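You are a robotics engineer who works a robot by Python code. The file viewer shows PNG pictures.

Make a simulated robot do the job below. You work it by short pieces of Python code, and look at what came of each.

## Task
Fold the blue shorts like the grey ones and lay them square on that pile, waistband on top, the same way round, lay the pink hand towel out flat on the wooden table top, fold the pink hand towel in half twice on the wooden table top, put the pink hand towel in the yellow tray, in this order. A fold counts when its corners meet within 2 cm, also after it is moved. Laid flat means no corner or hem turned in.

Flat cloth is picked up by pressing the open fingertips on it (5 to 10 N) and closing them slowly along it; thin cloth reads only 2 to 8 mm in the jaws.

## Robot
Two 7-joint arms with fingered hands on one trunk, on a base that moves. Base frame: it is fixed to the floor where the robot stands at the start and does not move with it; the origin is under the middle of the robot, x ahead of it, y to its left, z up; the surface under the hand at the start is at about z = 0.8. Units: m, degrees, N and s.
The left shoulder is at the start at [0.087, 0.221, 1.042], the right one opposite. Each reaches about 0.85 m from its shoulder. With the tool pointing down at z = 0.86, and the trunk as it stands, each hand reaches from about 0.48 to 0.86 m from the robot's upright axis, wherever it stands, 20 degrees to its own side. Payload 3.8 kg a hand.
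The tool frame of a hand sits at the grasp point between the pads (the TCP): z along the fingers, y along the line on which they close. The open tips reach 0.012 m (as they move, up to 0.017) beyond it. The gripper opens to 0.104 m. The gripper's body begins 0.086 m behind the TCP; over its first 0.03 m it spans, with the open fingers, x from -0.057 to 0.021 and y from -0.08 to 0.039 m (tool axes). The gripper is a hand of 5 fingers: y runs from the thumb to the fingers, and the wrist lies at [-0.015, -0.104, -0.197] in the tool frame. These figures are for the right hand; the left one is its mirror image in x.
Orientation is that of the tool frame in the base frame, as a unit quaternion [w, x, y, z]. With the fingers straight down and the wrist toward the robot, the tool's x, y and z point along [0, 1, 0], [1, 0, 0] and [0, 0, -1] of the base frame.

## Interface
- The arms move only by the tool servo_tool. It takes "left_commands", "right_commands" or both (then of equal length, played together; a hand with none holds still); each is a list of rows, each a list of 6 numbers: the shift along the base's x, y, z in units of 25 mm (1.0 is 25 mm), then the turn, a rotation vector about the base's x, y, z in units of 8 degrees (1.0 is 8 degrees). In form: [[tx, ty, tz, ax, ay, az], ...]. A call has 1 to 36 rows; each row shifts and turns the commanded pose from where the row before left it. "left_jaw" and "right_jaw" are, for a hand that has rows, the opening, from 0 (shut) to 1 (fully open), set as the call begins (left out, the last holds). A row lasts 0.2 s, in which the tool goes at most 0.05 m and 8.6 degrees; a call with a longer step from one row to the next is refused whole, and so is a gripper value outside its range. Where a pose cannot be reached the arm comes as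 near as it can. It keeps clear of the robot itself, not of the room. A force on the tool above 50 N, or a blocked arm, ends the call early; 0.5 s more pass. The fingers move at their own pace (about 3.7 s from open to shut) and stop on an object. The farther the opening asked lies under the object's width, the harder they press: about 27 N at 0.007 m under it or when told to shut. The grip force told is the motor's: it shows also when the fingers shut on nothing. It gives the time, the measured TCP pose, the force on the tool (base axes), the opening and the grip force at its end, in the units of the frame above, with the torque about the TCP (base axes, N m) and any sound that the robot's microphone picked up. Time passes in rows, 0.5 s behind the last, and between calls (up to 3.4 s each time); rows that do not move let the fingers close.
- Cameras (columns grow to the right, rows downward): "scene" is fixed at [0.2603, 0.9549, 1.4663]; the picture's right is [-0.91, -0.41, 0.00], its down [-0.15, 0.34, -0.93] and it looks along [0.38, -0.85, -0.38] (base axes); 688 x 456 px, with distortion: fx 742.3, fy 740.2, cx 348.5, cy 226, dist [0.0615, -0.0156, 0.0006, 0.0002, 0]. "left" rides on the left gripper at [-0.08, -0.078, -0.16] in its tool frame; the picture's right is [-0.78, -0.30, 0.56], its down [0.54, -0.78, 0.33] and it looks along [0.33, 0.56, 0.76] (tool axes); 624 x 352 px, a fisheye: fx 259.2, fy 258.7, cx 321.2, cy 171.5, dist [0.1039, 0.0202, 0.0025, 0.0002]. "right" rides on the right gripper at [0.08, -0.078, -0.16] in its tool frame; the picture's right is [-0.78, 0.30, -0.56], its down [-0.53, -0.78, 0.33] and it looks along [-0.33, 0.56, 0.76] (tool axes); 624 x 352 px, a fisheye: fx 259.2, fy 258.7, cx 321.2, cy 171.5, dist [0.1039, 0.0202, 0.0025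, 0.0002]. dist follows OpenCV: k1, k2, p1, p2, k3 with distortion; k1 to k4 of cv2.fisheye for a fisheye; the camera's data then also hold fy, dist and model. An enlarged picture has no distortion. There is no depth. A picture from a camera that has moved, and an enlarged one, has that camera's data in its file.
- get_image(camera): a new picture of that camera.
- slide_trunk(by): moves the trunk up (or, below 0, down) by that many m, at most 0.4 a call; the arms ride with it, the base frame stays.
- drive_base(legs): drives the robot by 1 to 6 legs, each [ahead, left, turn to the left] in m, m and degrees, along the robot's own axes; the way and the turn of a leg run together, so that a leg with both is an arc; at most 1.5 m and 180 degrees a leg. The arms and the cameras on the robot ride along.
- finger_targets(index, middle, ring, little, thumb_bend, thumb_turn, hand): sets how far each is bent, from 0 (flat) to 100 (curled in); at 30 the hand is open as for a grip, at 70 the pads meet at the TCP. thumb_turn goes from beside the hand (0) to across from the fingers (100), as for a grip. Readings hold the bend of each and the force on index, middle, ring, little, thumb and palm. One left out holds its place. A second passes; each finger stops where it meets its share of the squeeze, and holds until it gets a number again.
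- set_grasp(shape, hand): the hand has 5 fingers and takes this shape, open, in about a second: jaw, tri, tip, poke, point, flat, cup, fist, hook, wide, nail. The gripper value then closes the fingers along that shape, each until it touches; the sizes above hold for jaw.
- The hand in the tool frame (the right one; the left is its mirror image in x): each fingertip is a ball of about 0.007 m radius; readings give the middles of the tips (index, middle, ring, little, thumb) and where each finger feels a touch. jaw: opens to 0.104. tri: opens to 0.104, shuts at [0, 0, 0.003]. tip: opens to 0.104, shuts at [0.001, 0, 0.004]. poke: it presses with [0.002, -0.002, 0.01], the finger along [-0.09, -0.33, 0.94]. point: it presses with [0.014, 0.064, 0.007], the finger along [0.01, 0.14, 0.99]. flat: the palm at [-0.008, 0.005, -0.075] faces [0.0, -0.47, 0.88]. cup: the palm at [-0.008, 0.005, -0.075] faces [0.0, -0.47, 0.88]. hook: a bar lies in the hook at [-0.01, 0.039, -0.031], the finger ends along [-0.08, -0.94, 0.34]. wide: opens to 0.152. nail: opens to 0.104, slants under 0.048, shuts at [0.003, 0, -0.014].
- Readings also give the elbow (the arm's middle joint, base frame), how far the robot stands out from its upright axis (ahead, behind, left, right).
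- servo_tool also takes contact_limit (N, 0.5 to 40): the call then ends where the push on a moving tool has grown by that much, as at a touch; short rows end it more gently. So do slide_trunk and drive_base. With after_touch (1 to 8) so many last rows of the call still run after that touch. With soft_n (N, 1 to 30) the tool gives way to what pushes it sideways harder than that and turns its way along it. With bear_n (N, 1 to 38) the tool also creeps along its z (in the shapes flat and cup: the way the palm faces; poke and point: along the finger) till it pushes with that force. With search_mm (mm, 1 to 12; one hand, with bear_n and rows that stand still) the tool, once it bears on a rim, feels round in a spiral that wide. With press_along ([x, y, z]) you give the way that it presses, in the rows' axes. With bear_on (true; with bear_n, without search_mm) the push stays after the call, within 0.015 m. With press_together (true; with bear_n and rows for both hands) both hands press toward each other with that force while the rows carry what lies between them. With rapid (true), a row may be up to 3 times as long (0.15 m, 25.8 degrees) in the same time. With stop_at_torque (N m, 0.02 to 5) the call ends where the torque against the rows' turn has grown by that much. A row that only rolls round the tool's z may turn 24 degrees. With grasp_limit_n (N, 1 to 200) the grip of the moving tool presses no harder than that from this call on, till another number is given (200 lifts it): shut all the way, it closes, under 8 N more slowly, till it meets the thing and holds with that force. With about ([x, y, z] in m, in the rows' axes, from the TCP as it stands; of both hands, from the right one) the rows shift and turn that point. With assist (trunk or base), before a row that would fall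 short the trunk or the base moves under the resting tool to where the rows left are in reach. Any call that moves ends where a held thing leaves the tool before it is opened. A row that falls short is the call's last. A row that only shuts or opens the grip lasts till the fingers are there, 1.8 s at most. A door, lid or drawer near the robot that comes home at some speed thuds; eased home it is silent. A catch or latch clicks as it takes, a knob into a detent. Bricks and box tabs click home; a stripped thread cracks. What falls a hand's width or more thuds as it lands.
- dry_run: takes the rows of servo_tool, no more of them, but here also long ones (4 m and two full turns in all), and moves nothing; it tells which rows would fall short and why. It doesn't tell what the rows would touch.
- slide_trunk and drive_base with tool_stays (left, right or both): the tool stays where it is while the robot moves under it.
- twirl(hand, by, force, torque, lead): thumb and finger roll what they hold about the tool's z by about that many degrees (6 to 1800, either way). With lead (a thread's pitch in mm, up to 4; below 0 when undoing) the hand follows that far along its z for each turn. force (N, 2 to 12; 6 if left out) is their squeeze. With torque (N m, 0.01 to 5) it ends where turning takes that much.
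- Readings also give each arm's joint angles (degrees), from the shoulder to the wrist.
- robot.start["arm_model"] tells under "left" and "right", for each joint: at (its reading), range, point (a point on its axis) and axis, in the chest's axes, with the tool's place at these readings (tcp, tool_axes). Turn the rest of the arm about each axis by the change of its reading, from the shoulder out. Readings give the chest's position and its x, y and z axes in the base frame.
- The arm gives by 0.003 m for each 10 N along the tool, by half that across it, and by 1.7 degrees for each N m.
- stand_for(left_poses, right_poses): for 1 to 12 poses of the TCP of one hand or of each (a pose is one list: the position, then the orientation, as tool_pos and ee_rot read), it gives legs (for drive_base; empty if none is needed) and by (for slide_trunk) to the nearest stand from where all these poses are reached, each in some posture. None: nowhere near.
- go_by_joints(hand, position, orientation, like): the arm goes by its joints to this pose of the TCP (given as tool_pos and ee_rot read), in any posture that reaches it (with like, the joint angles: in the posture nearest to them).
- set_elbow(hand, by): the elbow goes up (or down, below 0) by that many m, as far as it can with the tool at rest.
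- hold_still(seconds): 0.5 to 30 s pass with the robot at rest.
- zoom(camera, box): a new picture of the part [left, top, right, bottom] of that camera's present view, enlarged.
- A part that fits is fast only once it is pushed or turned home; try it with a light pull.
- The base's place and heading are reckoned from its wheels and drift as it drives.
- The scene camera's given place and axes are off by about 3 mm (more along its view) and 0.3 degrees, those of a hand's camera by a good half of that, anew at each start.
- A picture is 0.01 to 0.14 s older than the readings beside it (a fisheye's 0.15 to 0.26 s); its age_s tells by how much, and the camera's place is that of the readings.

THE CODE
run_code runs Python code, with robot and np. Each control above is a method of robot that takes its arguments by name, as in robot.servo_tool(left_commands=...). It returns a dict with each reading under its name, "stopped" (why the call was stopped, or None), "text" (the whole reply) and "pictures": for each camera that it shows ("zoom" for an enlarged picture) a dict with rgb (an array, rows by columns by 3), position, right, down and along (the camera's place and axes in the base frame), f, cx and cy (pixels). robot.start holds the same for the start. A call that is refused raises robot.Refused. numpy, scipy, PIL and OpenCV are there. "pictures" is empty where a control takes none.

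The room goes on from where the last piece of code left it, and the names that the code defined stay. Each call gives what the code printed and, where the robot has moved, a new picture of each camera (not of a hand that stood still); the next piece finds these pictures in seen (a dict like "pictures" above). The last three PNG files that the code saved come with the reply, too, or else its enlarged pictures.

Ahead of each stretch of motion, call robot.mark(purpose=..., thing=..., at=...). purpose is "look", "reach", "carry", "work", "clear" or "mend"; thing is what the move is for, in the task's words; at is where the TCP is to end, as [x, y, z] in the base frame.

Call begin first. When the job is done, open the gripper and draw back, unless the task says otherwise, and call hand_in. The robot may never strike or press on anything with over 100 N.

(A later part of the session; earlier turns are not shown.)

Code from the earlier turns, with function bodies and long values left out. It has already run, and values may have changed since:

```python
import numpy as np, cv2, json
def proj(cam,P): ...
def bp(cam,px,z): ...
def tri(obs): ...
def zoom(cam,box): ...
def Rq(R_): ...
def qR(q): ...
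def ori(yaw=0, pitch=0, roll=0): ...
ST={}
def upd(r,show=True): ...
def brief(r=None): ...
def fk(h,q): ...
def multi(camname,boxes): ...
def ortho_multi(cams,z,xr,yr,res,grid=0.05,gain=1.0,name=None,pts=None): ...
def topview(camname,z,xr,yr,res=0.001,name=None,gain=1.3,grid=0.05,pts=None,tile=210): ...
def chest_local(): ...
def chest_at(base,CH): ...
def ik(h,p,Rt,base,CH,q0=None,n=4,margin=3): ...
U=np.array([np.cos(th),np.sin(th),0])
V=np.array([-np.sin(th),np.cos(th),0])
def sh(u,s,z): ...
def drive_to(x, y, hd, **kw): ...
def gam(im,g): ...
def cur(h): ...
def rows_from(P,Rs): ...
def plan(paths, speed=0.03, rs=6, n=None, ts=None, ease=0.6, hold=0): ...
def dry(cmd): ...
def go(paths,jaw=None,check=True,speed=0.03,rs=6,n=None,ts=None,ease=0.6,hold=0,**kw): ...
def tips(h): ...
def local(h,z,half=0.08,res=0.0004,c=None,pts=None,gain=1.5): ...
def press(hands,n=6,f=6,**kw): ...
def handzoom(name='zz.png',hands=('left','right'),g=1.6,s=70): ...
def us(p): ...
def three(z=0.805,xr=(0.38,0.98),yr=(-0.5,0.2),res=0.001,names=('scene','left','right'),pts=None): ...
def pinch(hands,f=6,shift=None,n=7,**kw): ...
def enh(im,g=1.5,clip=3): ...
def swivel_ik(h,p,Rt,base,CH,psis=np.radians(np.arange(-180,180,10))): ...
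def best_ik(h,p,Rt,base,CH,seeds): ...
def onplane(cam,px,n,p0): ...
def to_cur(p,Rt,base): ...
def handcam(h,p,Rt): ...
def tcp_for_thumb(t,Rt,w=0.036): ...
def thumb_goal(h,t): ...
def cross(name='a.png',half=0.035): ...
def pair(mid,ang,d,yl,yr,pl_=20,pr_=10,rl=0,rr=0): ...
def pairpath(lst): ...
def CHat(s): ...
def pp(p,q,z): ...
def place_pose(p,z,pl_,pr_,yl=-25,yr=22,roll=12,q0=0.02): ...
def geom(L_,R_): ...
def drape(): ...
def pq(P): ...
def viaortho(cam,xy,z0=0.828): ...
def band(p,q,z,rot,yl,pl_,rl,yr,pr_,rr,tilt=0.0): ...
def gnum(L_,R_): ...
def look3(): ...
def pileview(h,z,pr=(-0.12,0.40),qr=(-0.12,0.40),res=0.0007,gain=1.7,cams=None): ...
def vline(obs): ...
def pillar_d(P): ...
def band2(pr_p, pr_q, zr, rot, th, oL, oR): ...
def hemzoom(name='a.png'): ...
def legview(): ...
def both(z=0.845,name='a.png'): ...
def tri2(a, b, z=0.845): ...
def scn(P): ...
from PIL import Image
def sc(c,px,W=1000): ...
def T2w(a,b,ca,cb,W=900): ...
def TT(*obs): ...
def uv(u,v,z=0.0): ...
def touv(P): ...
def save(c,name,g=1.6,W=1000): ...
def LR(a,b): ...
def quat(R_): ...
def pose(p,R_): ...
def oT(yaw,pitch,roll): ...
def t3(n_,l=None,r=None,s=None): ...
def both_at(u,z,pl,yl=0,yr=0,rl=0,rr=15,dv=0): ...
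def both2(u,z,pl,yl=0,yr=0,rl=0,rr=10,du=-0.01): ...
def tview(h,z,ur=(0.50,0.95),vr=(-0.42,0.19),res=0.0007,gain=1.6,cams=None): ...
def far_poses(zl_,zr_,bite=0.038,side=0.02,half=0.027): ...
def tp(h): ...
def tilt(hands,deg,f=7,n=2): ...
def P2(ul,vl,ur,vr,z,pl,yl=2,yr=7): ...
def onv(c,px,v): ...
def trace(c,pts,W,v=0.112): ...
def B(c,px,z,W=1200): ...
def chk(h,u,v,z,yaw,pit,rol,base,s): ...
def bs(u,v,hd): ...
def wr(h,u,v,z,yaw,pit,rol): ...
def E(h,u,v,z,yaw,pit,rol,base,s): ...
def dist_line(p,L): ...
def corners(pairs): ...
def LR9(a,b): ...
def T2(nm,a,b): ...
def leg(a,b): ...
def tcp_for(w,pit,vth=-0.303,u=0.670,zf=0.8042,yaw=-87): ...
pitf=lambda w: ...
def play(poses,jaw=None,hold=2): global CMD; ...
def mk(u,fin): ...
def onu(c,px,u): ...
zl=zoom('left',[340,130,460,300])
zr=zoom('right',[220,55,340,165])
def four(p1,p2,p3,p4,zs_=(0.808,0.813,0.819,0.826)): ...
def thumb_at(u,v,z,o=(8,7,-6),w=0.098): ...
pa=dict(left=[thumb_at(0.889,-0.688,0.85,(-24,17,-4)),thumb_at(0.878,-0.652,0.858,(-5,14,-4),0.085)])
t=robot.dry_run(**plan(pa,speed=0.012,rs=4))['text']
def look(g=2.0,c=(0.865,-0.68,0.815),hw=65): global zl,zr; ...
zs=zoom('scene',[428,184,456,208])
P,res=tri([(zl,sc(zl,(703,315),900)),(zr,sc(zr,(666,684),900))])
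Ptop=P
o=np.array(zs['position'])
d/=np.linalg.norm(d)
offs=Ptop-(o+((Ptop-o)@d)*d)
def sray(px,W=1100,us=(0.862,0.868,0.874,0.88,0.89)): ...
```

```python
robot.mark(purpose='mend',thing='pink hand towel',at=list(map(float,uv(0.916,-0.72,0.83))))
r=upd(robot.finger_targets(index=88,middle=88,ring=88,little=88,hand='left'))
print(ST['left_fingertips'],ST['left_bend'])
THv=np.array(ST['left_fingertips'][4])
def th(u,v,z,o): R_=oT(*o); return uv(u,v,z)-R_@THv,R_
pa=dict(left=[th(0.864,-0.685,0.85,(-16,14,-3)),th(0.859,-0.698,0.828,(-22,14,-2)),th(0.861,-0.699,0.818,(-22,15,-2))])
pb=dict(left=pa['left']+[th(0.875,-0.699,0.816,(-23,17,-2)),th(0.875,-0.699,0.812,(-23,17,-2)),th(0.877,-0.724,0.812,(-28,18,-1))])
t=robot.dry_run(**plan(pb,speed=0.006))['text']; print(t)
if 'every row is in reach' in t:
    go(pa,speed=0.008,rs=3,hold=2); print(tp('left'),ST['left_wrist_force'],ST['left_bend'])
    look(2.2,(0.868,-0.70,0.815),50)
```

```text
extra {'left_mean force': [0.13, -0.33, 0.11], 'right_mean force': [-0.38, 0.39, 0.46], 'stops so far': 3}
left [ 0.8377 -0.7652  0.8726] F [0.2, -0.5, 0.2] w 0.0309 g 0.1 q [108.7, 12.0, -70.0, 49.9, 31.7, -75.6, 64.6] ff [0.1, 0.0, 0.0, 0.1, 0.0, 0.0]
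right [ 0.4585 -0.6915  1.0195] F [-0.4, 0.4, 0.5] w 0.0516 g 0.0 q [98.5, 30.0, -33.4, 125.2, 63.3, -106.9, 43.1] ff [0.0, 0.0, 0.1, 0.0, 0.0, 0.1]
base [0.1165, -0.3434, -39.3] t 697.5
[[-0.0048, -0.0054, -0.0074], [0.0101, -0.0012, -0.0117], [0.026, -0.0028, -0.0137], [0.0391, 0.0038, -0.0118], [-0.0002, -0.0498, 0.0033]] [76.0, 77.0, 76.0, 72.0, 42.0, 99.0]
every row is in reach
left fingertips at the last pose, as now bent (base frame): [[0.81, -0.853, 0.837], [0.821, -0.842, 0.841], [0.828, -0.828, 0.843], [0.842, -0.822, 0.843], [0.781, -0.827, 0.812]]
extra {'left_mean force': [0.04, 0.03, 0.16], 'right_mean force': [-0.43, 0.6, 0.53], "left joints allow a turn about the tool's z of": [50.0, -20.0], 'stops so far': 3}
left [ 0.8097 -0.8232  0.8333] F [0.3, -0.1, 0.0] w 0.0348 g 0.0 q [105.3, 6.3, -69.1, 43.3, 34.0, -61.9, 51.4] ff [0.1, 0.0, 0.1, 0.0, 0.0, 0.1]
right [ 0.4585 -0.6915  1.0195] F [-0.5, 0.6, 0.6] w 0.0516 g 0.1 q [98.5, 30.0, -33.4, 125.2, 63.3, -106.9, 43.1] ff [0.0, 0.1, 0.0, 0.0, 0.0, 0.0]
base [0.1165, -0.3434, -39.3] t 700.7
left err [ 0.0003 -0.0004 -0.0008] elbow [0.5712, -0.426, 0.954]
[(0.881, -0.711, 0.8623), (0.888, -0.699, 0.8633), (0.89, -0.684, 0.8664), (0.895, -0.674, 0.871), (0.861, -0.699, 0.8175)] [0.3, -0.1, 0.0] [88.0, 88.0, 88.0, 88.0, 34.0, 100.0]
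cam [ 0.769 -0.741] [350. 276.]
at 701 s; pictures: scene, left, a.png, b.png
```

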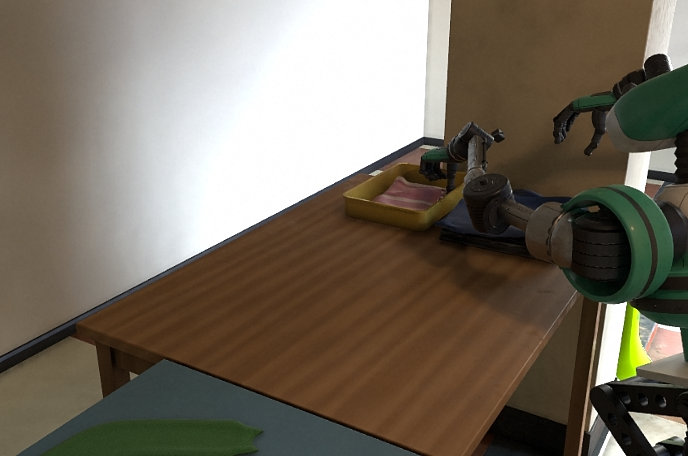

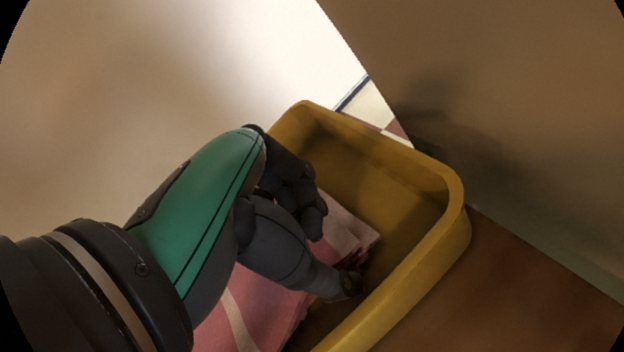

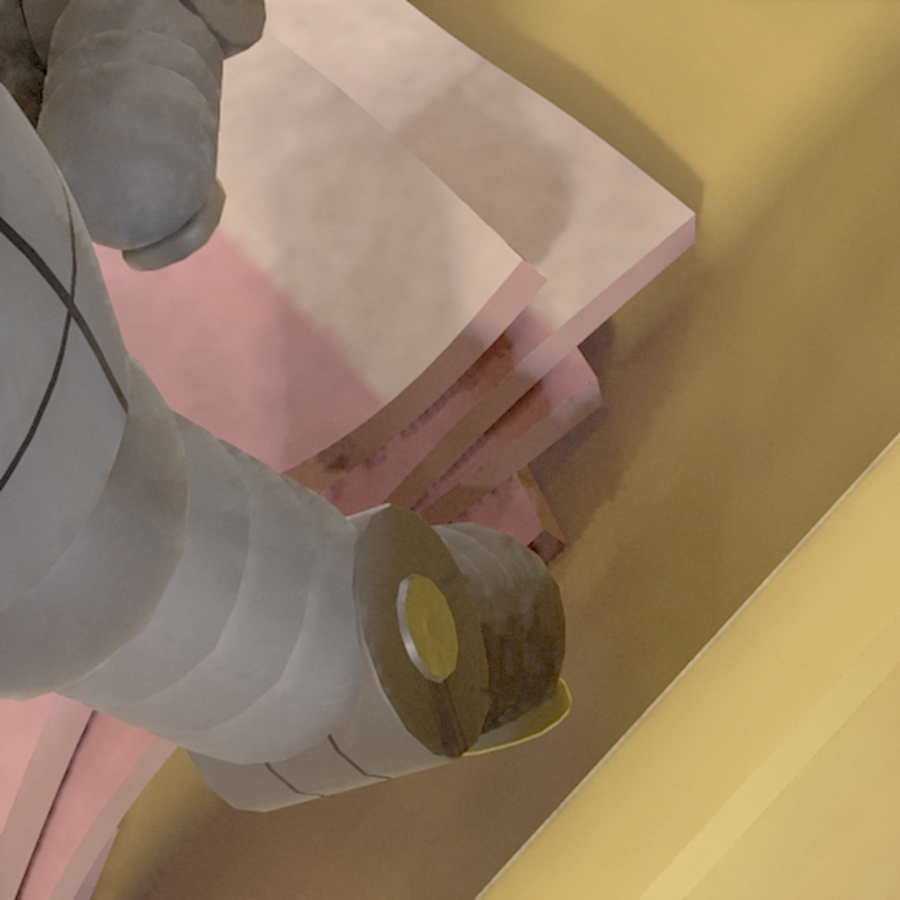

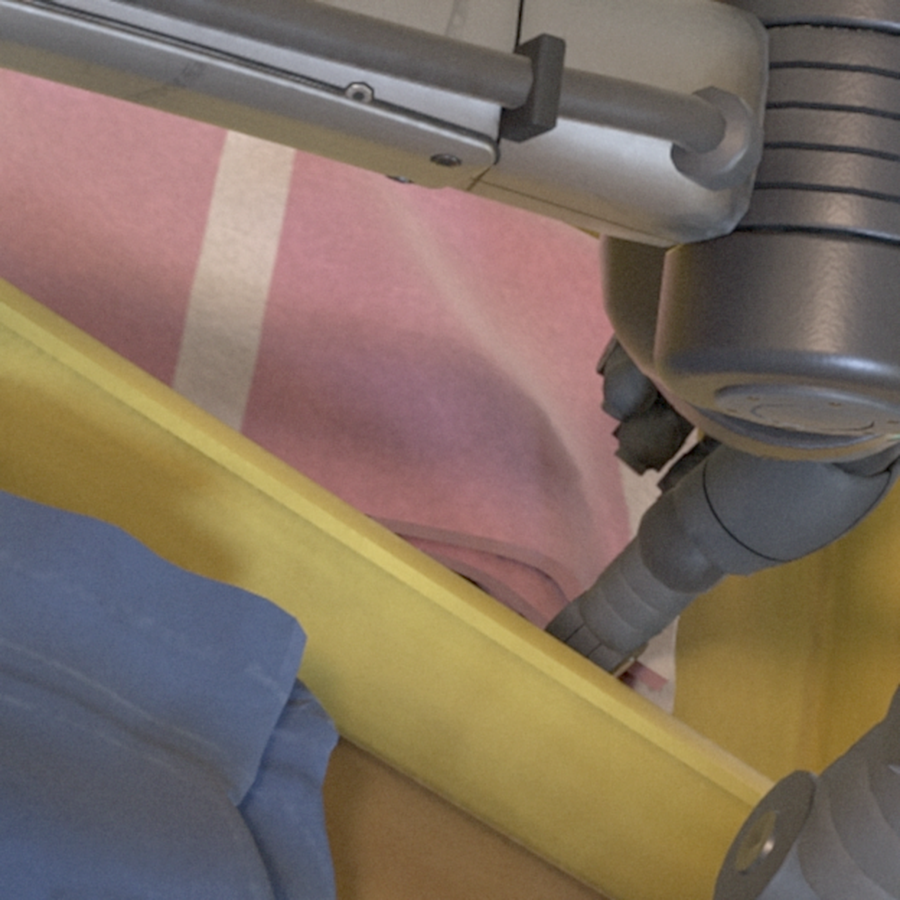

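```python
def Bp(px,z): P=bp(zl,sc(zl,px,900),z); return np.round([P@U,P@V],4)
for nm,px,zz in[('1 low edge (prev .8684,-.7065 at .805)',(566,545),(0.800,0.805,0.81)),('2 (prev .8727,-.7184 at .811)',(602,403),(0.805,0.811,0.816)),('3 (prev .8748,-.7339 at .818)',(695,243),(0.81,0.818,0.824)),('4 (prev .8745,-.7228 at .826)',(546,281),(0.82,0.826,0.832))]:
    print(nm,[(z,Bp(px,z)) for z in zz])
print('2nd hem near thumb',[(z,Bp((440,523),z)) for z in(0.81,0.815,0.82)])
print('thumb proj',proj(zl,tips('left')[4])*900/zl['rgb'].shape[1],ST['left_fingertips'][4])
```

```text
1 low edge (prev .8684,-.7065 at .805) [(0.8, array([ 0.8697, -0.7059])), (0.805, array([ 0.8667, -0.7069])), (0.81, array([ 0.8638, -0.708 ]))]
2 (prev .8727,-.7184 at .811) [(0.805, array([ 0.8734, -0.7174])), (0.811, array([ 0.8696, -0.7182])), (0.816, array([ 0.8665, -0.719 ]))]
3 (prev .8748,-.7339 at .818) [(0.81, array([ 0.8742, -0.7335])), (0.818, array([ 0.8689, -0.7339])), (0.824, array([ 0.865 , -0.7342]))]
4 (prev .8745,-.7228 at .826) [(0.82, array([ 0.8757, -0.7228])), (0.826, array([ 0.8714, -0.7235])), (0.832, array([ 0.8671, -0.7242]))]
2nd hem near thumb [(0.81, array([ 0.8739, -0.7004])), (0.815, array([ 0.8706, -0.7016])), (0.82, array([ 0.8673, -0.7029]))]
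thumb proj [464.01759765 621.29560754] [-0.0002, -0.0498, 0.0033]
at 701 s; pictures: none, as the robot has not moved
```

```python
pa=dict(left=[th(0.863,-0.697,0.8165,(-22,16,-2)),th(0.877,-0.698,0.816,(-23,18,-2))])
go(pa,speed=0.003,rs=3,hold=2); print(tp('left')[4],ST['left_wrist_force'])
look(2.2,(0.872,-0.70,0.815),50); save(zl,'c.png',2.2,900)
go(dict(left=[th(0.877,-0.698,0.8105,(-23,18,-2))]),speed=0.002,n=3,hold=3); print(tp('left')[4],ST['left_wrist_force'])
look(2.2,(0.872,-0.70,0.815),50)
```

```text
extra {'left_mean force': [0.06, 0.18, 0.15], 'right_mean force': [-0.45, 0.55, 0.54], "left joints allow a turn about the tool's z of": [50.0, -20.0], 'stops so far': 3}
left [ 0.8239 -0.8239  0.8351] F [-0.1, 0.2, 0.2] w 0.0348 g 0.1 q [104.6, 7.5, -69.6, 44.0, 31.3, -58.4, 52.5] ff [0.0, 0.0, 0.0, 0.0, 0.1, 0.0]
right [ 0.4585 -0.6915  1.0195] F [-0.4, 0.6, 0.5] w 0.0516 g 0.0 q [98.5, 30.0, -33.4, 125.2, 63.3, -106.9, 43.1] ff [0.0, 0.1, 0.0, 0.1, 0.0, 0.0]
base [0.1165, -0.3434, -39.3] t 702.6
left err [-0.0004  0.0001  0.0006] elbow [0.5752, -0.42, 0.95]
(0.877, -0.698, 0.8163) [-0.1, 0.2, 0.2]
cam [ 0.775 -0.736] [359. 286.]
extra {'left_mean force': [0.12, 0.3, 4.36], 'right_mean force': [-0.36, 0.59, 0.49], "left joints allow a turn about the tool's z of": [50.0, -20.0], 'stops so far': 3}
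left [ 0.824  -0.8237  0.8312] F [0.2, 0.4, 4.5] w 0.0342 g 0.1 q [104.3, 7.2, -69.2, 43.1, 31.8, -57.9, 52.1] ff [0.0, 0.1, 0.1, 0.1, 0.1, 0.0]
right [ 0.458  -0.6912  1.0196] F [-0.3, 0.6, 0.5] w 0.0516 g 0.1 q [98.4, 30.0, -33.5, 125.2, 63.3, -106.8, 43.1] ff [0.0, 0.1, 0.0, 0.0, 0.0, 0.0]
base [0.1165, -0.3434, -39.3] t 704.5
left err [-0.0003  0.0003  0.0022] elbow [0.574, -0.4221, 0.9492]
(0.877, -0.698, 0.8133) [0.2, 0.4, 4.5]
cam [ 0.777 -0.735] [356. 284.]
at 705 s; pictures: scene, left, c.png, a.png, b.png
```

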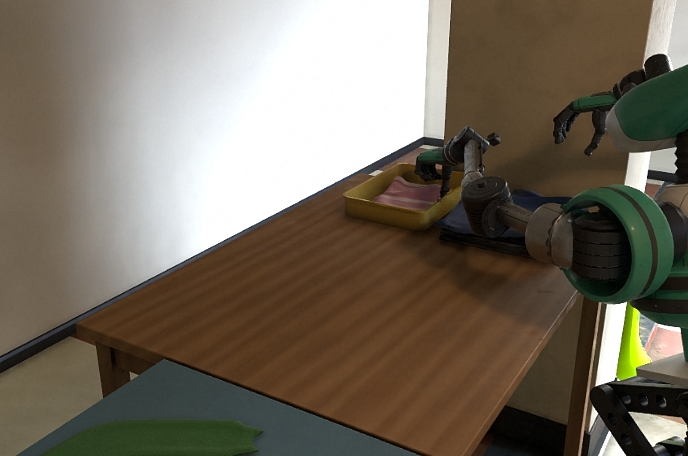

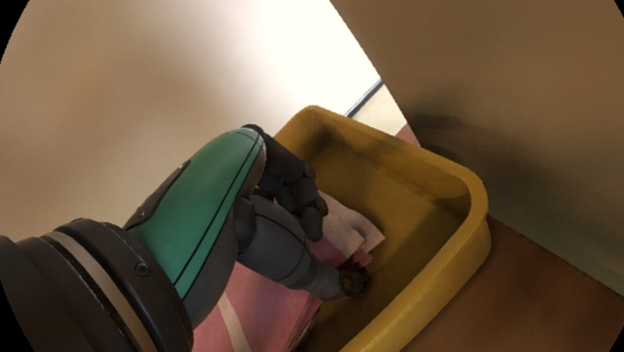

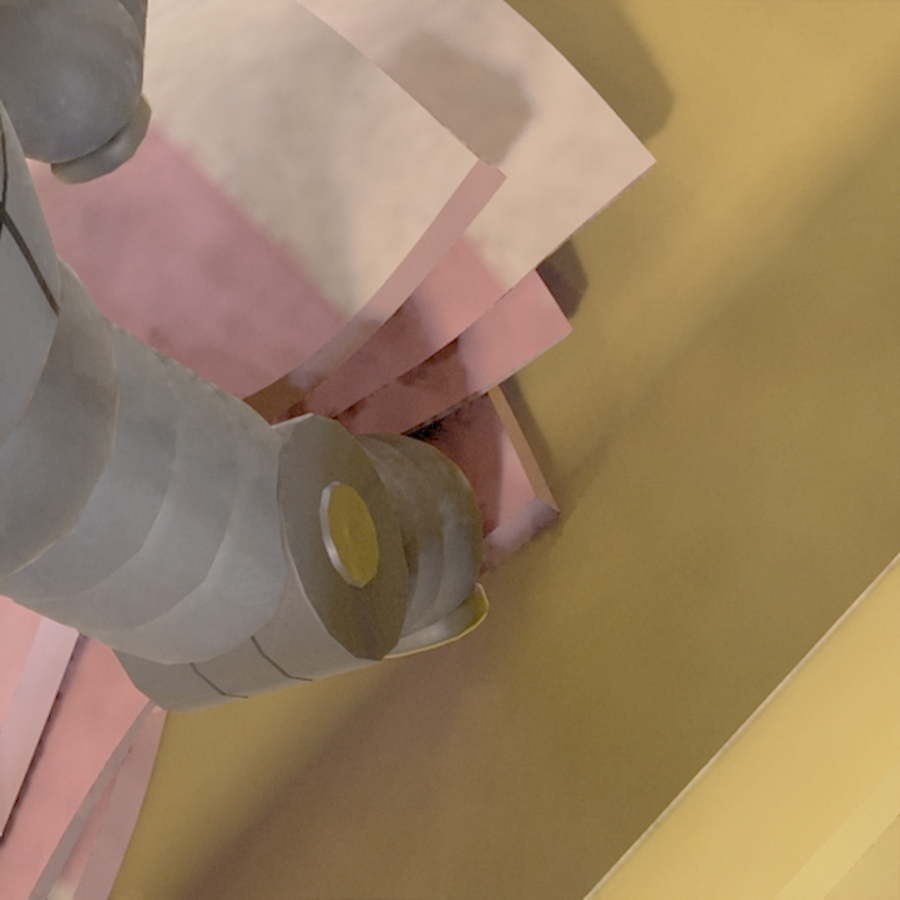

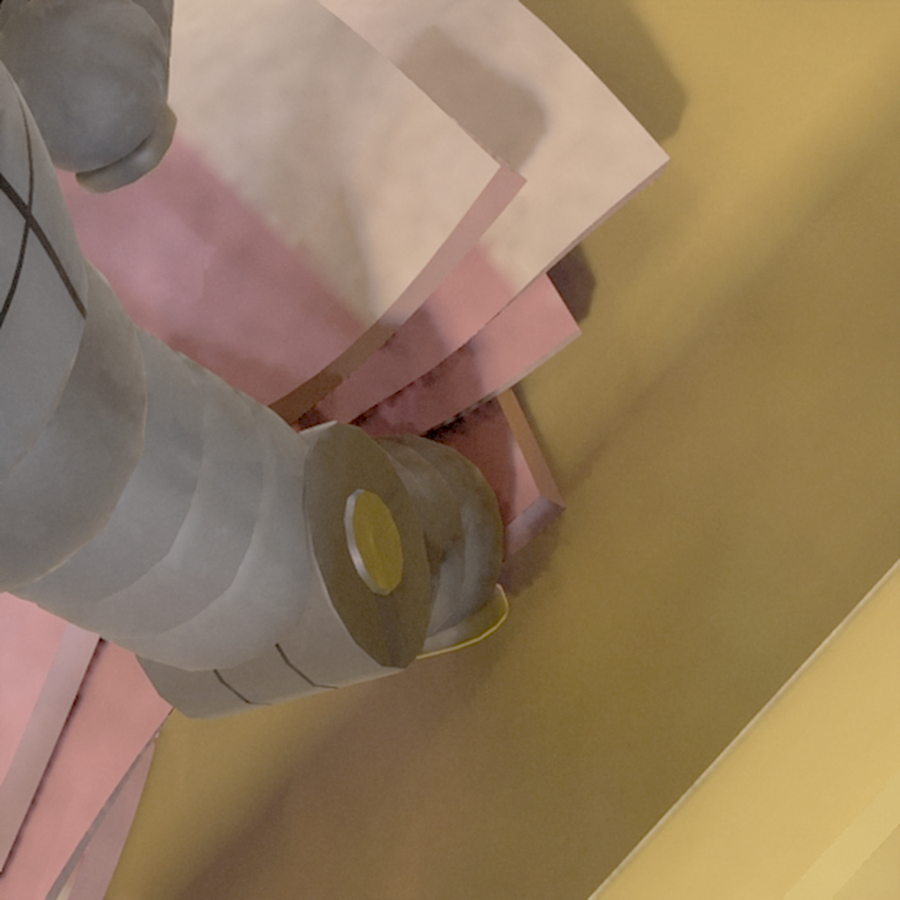

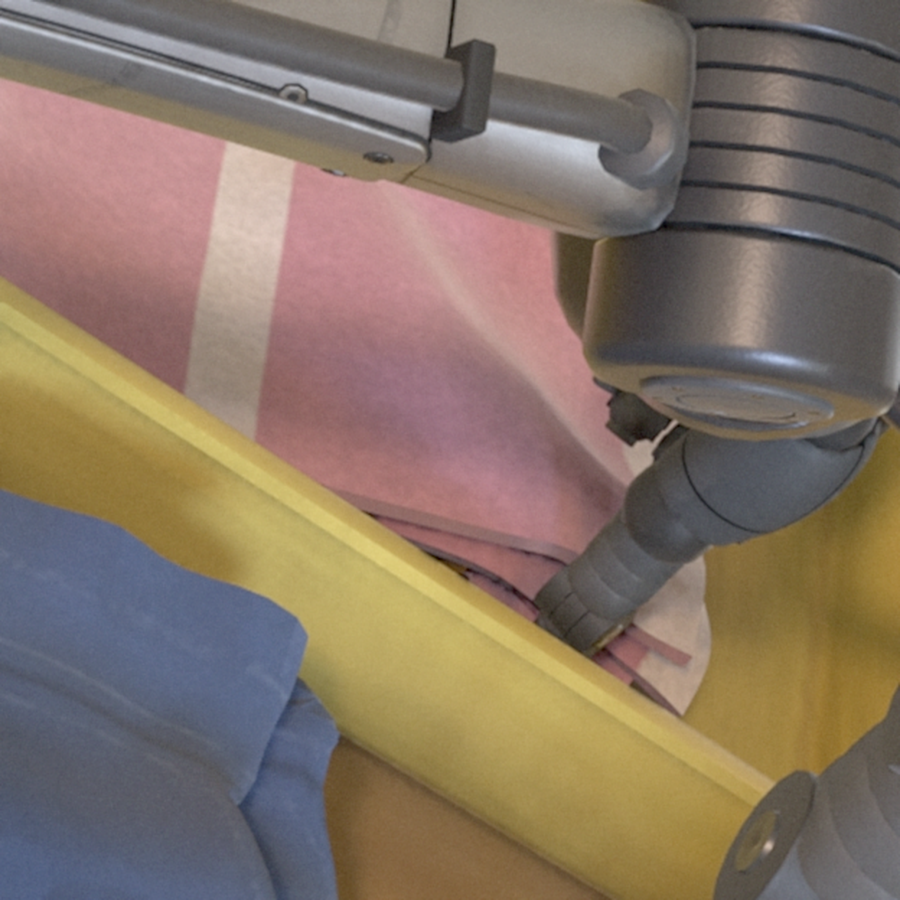

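```python
four((563,503),(581,331),(670,160),(525,180),zs_=(0.805,0.811,0.816,0.828))
p,R_=cur('left'); p1,R1=th(0.879,-0.720,0.8133,(-27,18,-1.5)); p1[2]=p[2]+0.0008+(th(0,0,0,(-27,18,-1.5))[0][2]-th(0,0,0,(-23,18,-2))[0][2])
pa=dict(left=[(p1,R1)])
t=robot.dry_run(**plan(pa,speed=0.004))['text']; print(t)
if 'every row is in reach' in t:
    go(pa,speed=0.004,hold=2); print(tp('left')[4],ST['left_wrist_force'])
    look(2.2,(0.874,-0.715,0.815),50)
```

```text
1 [ 0.8731 -0.7084]
2 [ 0.8789 -0.7197]
3 [ 0.8804 -0.7353]
4 [ 0.8804 -0.7261]
{'12': 12.7, '13': 27.9, '14': 19.2, '23': 15.7, '24': 6.6, '34': 9.2}
every row is in reach
left fingertips at the last pose, as now bent (base frame): [[0.798, -0.838, 0.857], [0.808, -0.827, 0.858], [0.813, -0.812, 0.861], [0.819, -0.804, 0.866], [0.784, -0.823, 0.812]]
extra {'left_mean force': [-0.22, 0.82, 3.22], 'right_mean force': [-0.13, 0.58, 0.51], "left joints allow a turn about the tool's z of": [30.0, -10.0], 'stops so far': 3}
left [ 0.8218 -0.8474  0.8316] F [-0.1, 0.7, 3.3] w 0.0351 g 0.0 q [106.3, 0.1, -68.0, 30.5, 34.4, -51.4, 43.9] ff [0.1, 0.1, 0.0, 0.0, 0.0, 0.1]
right [ 0.4581 -0.6911  1.0198] F [0.0, 0.5, 0.6] w 0.0516 g 0.1 q [98.5, 30.0, -33.4, 125.2, 63.3, -106.9, 43.1] ff [0.0, 0.0, 0.0, 0.0, 0.1, 0.0]
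base [0.1165, -0.3434, -39.4] t 706.7
left err [-0.      0.0015 -0.0004] elbow [0.55, -0.449, 0.959]
(0.879, -0.717, 0.8135) [-0.1, 0.7, 3.3]
cam [ 0.774 -0.75 ] [351. 290.]
at 707 s; pictures: scene, left, a.png, b.png
```

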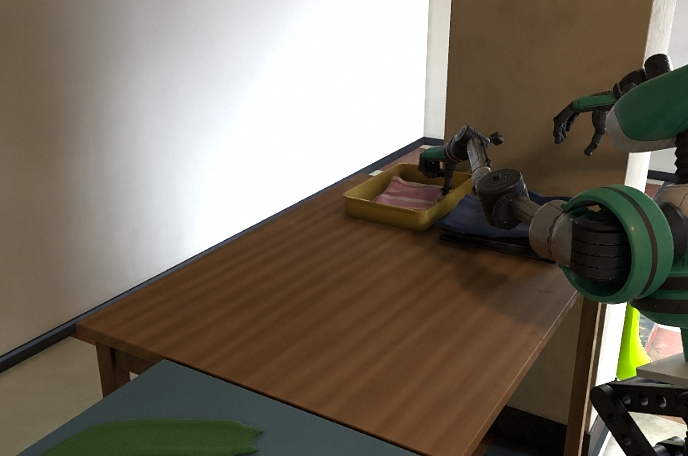

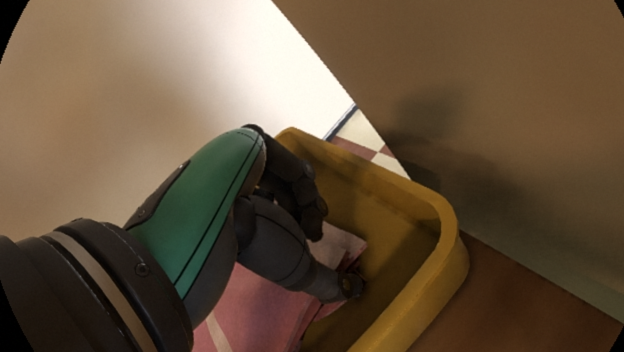

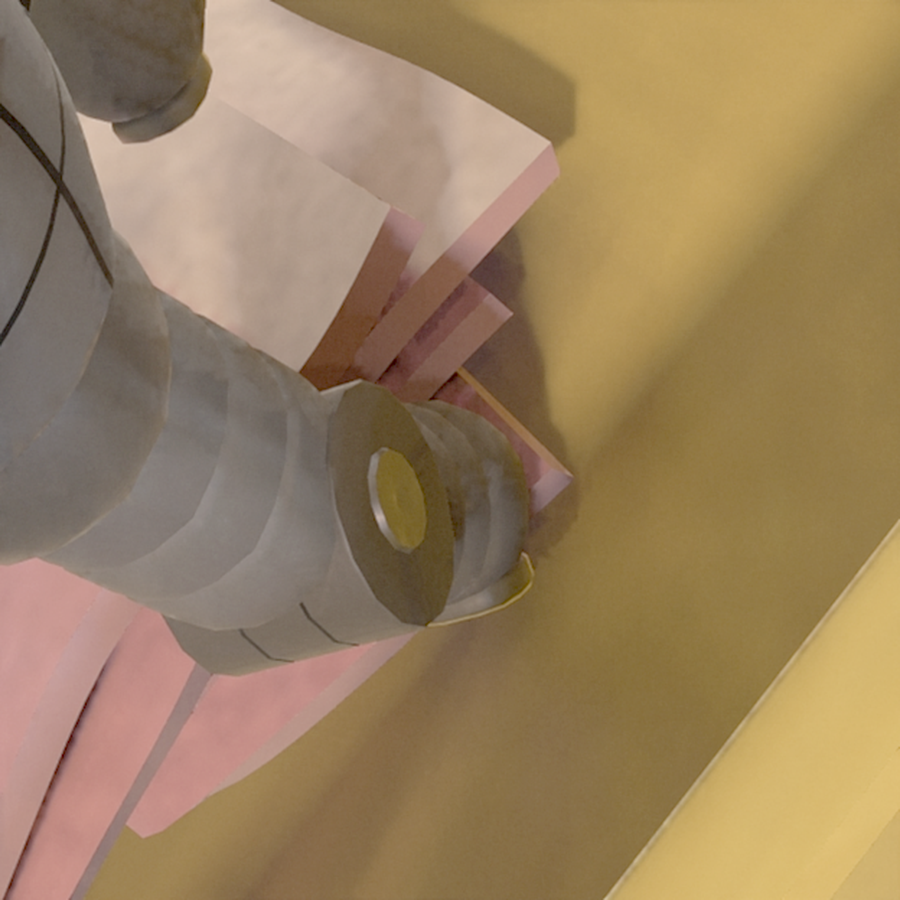

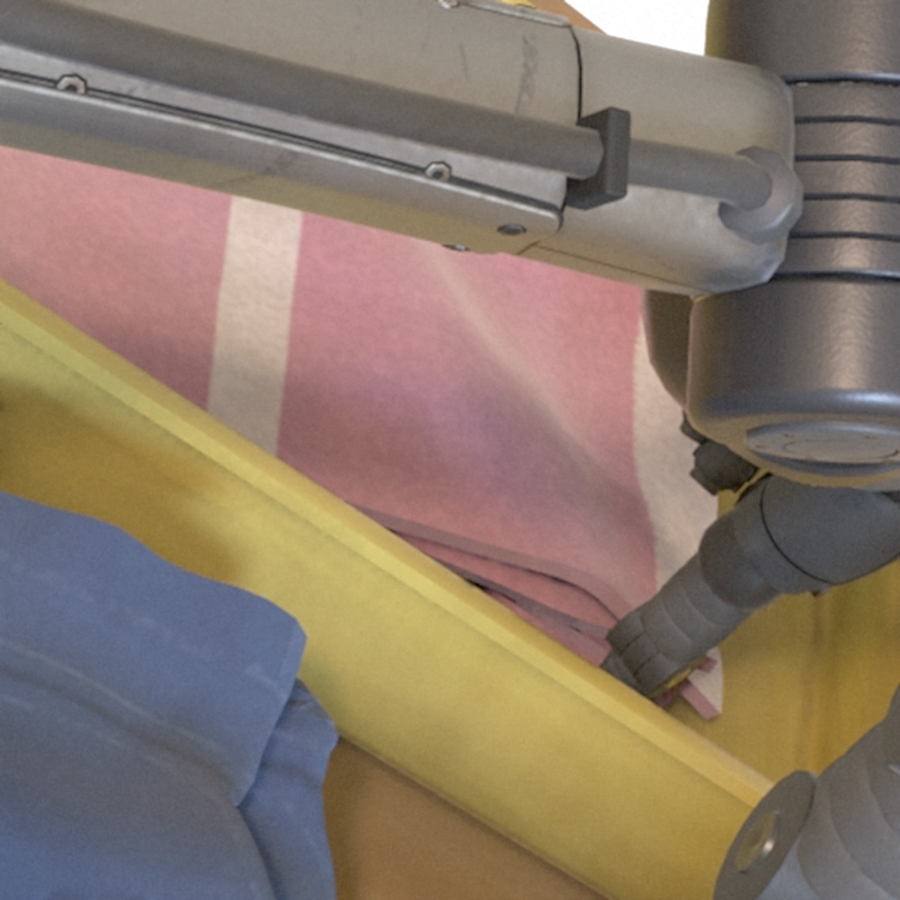

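```python
four((573,478),(513,313),(559,174),(415,222),zs_=(0.805,0.811,0.816,0.828))
for z in (0.806,0.812,0.82): print(z,Bp((143,838),z),Bp((300,735),z),Bp((420,635),z))
look(2.2,(0.874,-0.68,0.815),80)
zs=zoom('scene',[365,165,475,225]); save(zs,'c.png',1.4,1100)
```

```text
1 [ 0.875  -0.7255]
2 [ 0.8854 -0.7321]
3 [ 0.887  -0.7439]
4 [ 0.8858 -0.7335]
{'12': 12.4, '13': 22.0, '14': 13.5, '23': 11.9, '24': 1.4, '34': 10.5}
0.806 [ 0.8846 -0.6773] [ 0.8791 -0.6939] [ 0.8762 -0.7073]
0.812 [ 0.8803 -0.6801] [ 0.875  -0.6961] [ 0.8723 -0.709 ]
0.82 [ 0.8746 -0.6839] [ 0.8696 -0.699 ] [ 0.867  -0.7112]
cam [ 0.774 -0.75 ] [317. 328.]
at 707 s; pictures: a.png, b.png, c.png
```

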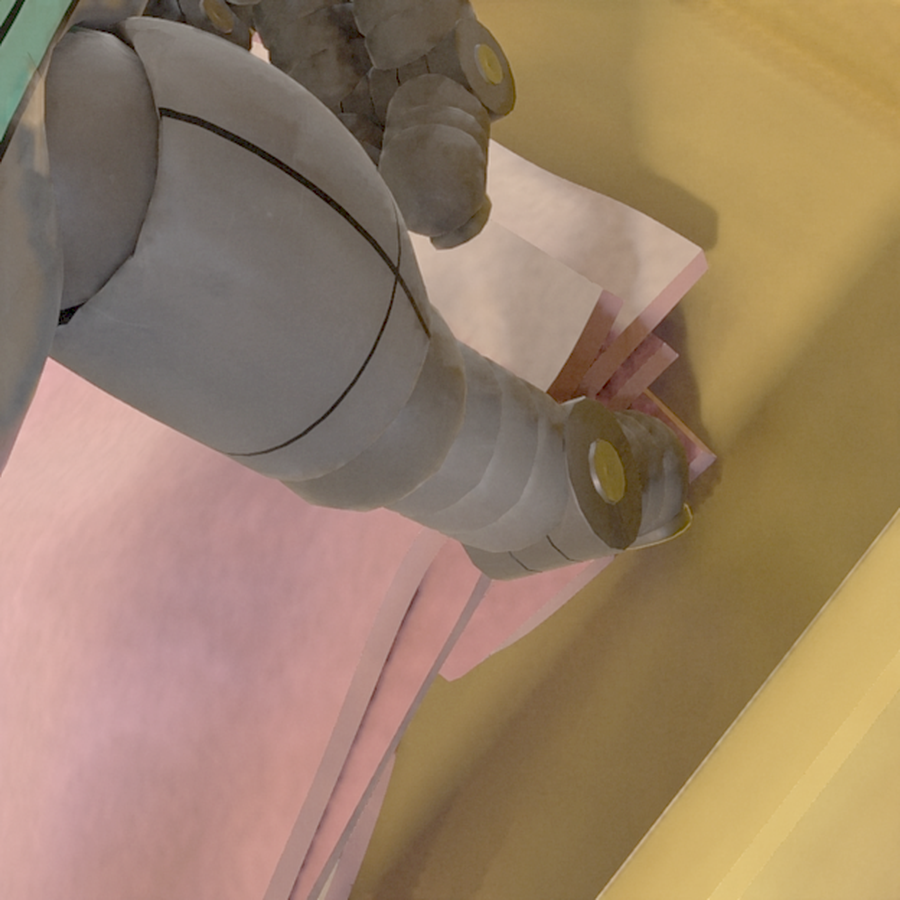

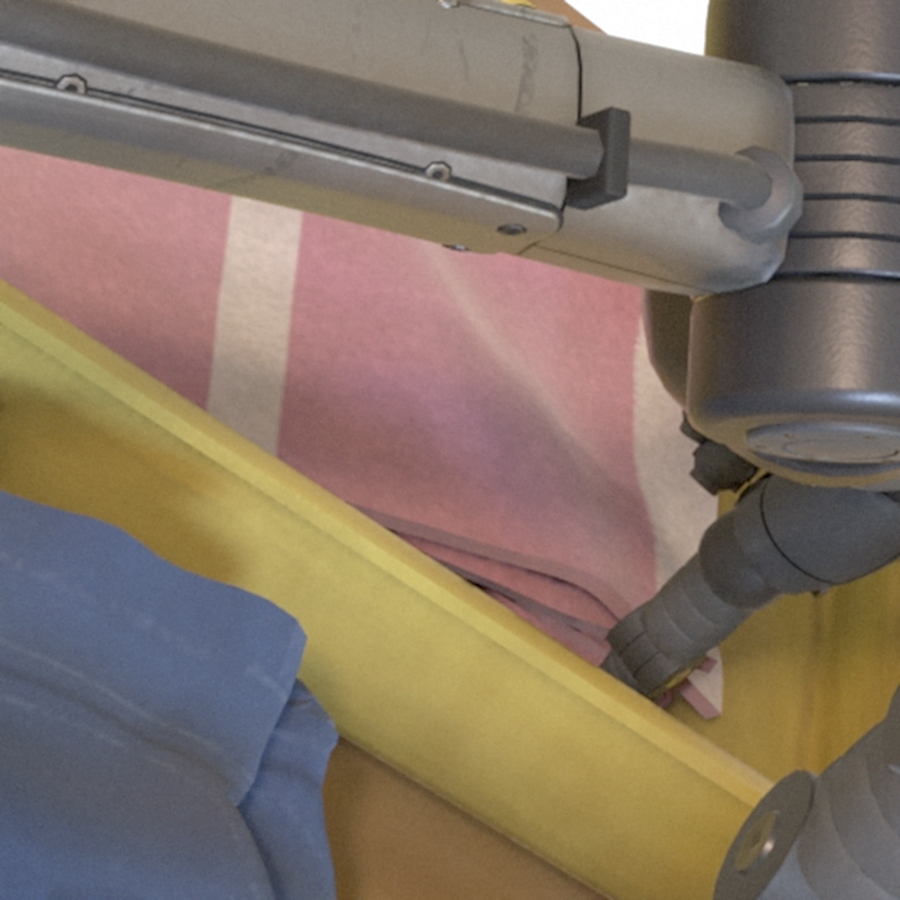

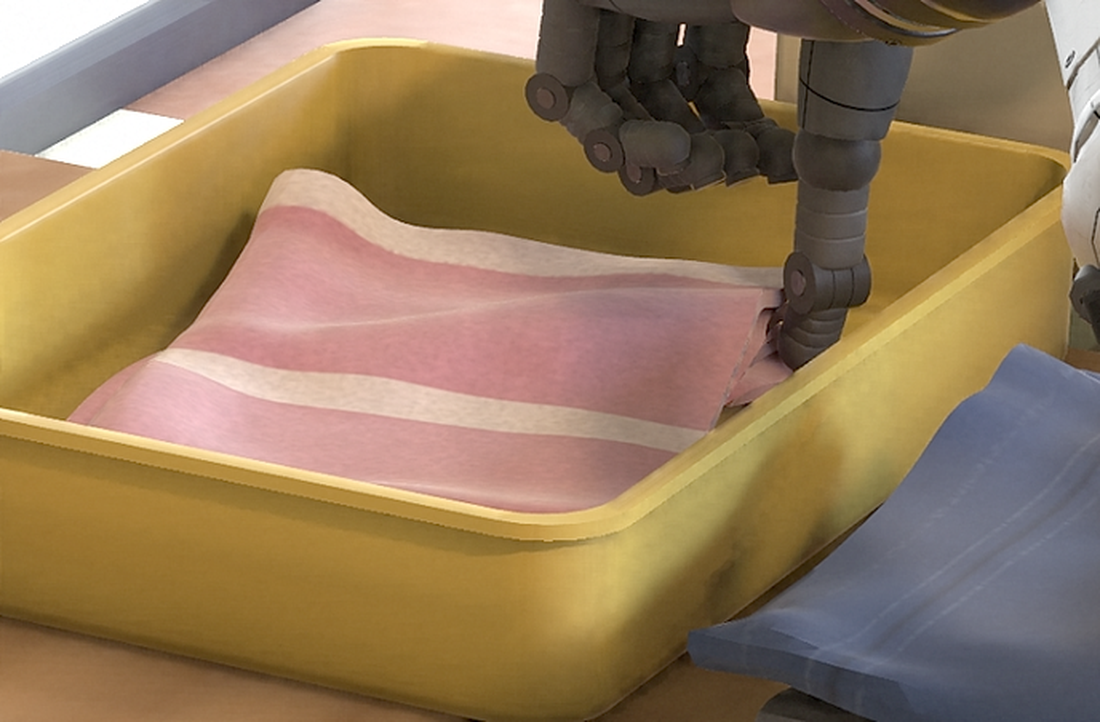

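```python
p,R_=cur('left'); o0=(-27,18,-1.5); o1=(-28,25,-1)
def rel(du,dv,dz,o):
    t0=p+R_@THv; R1=oT(*o); return t0+uv(du,dv,dz)-R1@THv,R1
pa=dict(left=[rel(0.0,-0.004,0.0003,(-27.5,23,-1)),rel(0.001,-0.017,0.0003,o1)])
t=robot.dry_run(**plan(pa,n=4,ts=[0,0.6,1],ease=0))['text']; print(t)
c_=pa['left'][-1][0]+pa['left'][-1][1]@[-0.08,-0.078,-0.16]; print(touv(c_),c_[2],pillar_d(c_))
if 'every row is in reach' in t:
    go(pa,n=4,ts=[0,0.6,1],ease=0,hold=2); print(tp('left'),ST['left_wrist_force'])
    look(2.2,(0.874,-0.71,0.815),65)
    zs=zoom('scene',[365,165,475,225]); save(zs,'c.png',1.4,1100)
```

```text
every row is in reach
left fingertips at the last pose, as now bent (base frame): [[0.792, -0.852, 0.859], [0.801, -0.841, 0.861], [0.807, -0.826, 0.863], [0.812, -0.818, 0.868], [0.783, -0.839, 0.811]]
[ 0.76  -0.759] 0.9506194003853 0.04358280593093
extra {'left_mean force': [0.04, 0.88, 3.3], 'right_mean force': [-0.15, 0.46, 0.42], "left joints allow a turn about the tool's z of": [30.0, -20.0], 'stops so far': 3}
left [ 0.818  -0.8635  0.837 ] F [0.0, 0.9, 2.5] w 0.0348 g 0.0 q [104.7, 1.2, -70.4, 35.4, 26.9, -48.2, 51.8] ff [0.1, 0.0, 0.1, 0.0, 0.0, 0.2]
right [ 0.4582 -0.691   1.0199] F [-0.3, 0.4, 0.3] w 0.0516 g 0.0 q [98.5, 30.0, -33.4, 125.2, 63.3, -106.9, 43.1] ff [0.0, 0.0, 0.0, 0.1, 0.0, 0.0]
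base [0.1165, -0.3434, -39.3] t 708.1
left err [-0.0003 -0.0001 -0.0003] elbow [0.5527, -0.445, 0.9499]
[(0.89, -0.746, 0.8612), (0.899, -0.734, 0.8628), (0.901, -0.719, 0.8652), (0.907, -0.71, 0.8702), (0.88, -0.734, 0.8145)] [0.0, 0.9, 2.5]
cam [ 0.76  -0.759] [328. 315.]
at 708 s; pictures: scene, left, a.png, b.png, c.png
```

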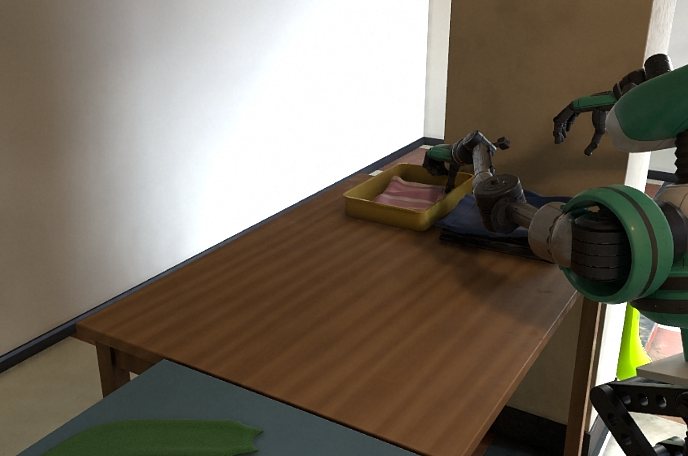

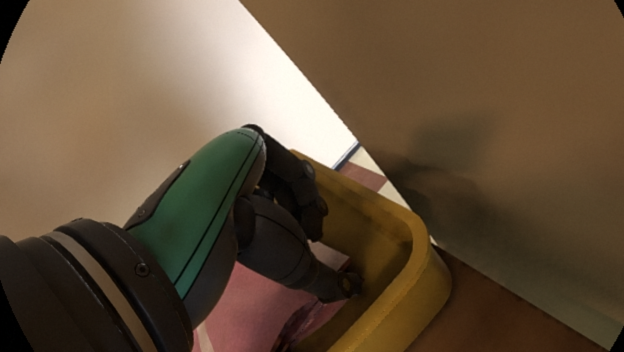

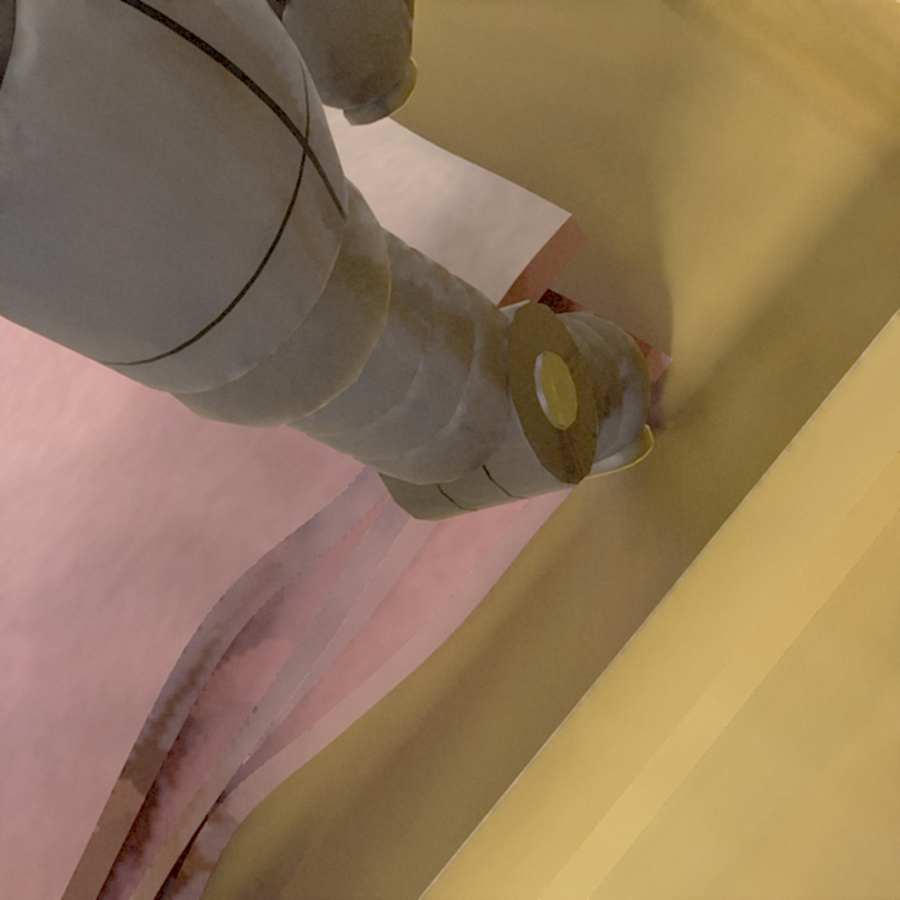

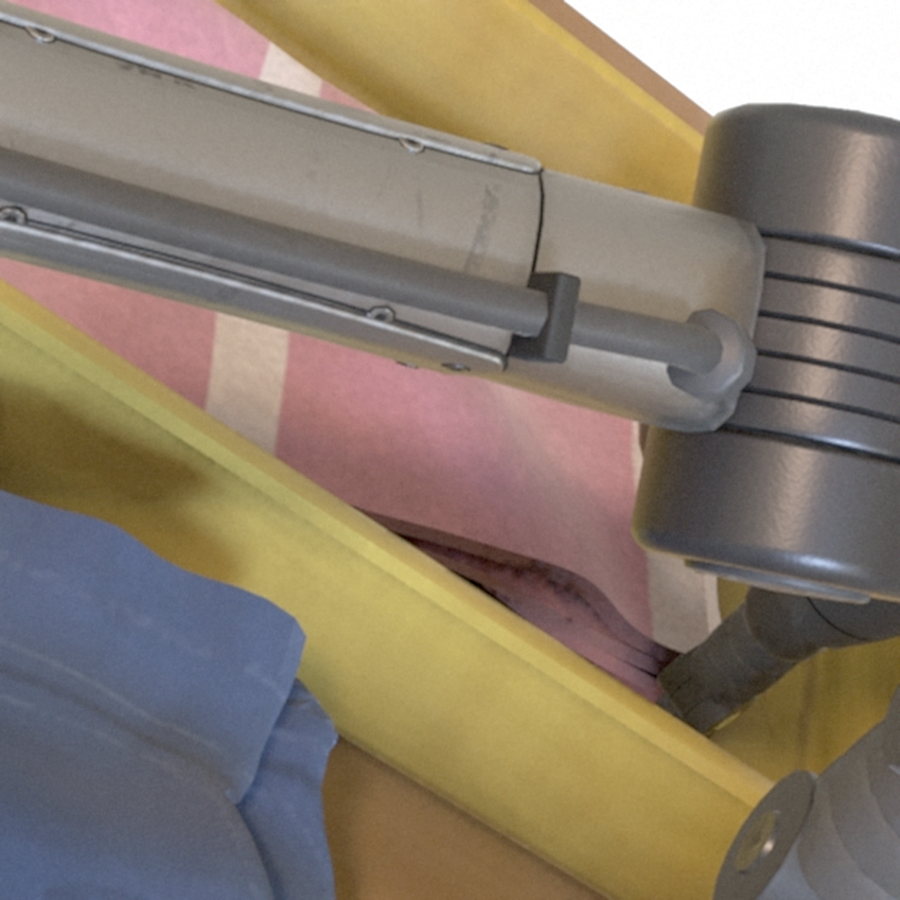

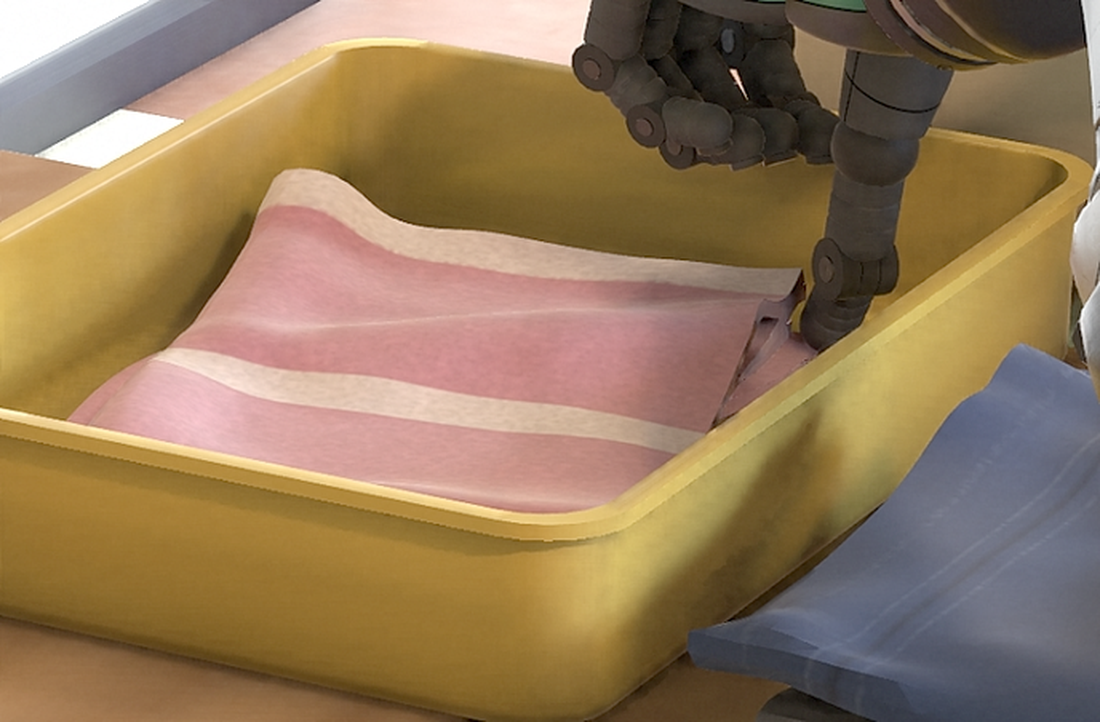

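```python
print('1',Bp((673,360),0.805),'3',Bp((588,238),0.816))
p,R_=cur('left')
robot.mark(purpose='clear',thing='pink hand towel',at=list(map(float,uv(0.90,-0.665,0.91))))
pa=dict(left=[rel(-0.001,0,0.008,(-28,24,-1)),rel(-0.010,0.003,0.016,(-27,20,-1)),rel(-0.010,0.02,0.05,(-20,14,-3)),(uv(0.905,-0.665,0.91),oT(2,0,-9))])
t=robot.dry_run(**plan(pa,speed=0.01,rs=4))['text']; print(t)
if 'every row is in reach' in t:
    go(pa,speed=0.01,rs=4,ts=[0,2,4,7,15],n=16)
    look(2.2,(0.88,-0.735,0.815),35)
    b=tview('left',0.82,ur=(0.80,1.05),vr=(-0.80,-0.46),res=0.00035,gain=1.9); Image.fromarray(b).save('t.png')
```

```text
1 [ 0.8795 -0.7429] 3 [ 0.8907 -0.7462]
every row is in reach
left fingertips at the last pose, as now bent (base frame): [[0.8, -0.771, 0.943], [0.803, -0.758, 0.941], [0.802, -0.742, 0.943], [0.804, -0.732, 0.946], [0.768, -0.769, 0.905]]
extra {"left joints allow a turn about the tool's z of": [70.0, 0.0], 'stops so far': 3}
left [ 0.8171 -0.7732  0.9079] F [-0.4, 0.6, 0.4] w 0.0348 g 0.1 q [120.0, 1.8, -76.2, 27.3, 52.9, -77.9, 62.6] ff [0.0, 0.1, 0.0, 0.1, 0.1, 0.0]
right [ 0.4586 -0.6915  1.0193] F [0.0, 0.1, 0.2] w 0.0516 g 0.1 q [98.7, 29.9, -33.4, 125.1, 63.4, -107.0, 43.2] ff [0.0, 0.0, 0.0, 0.1, 0.0, 0.0]
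base [0.1165, -0.3434, -39.3] t 711.7
left err [ 0.0012 -0.0014 -0.0021] elbow [0.553, -0.441, 1.0238]
cam [ 0.829 -0.723] [436. 239.]
at 712 s; pictures: scene, left, a.png, b.png, t.png
```

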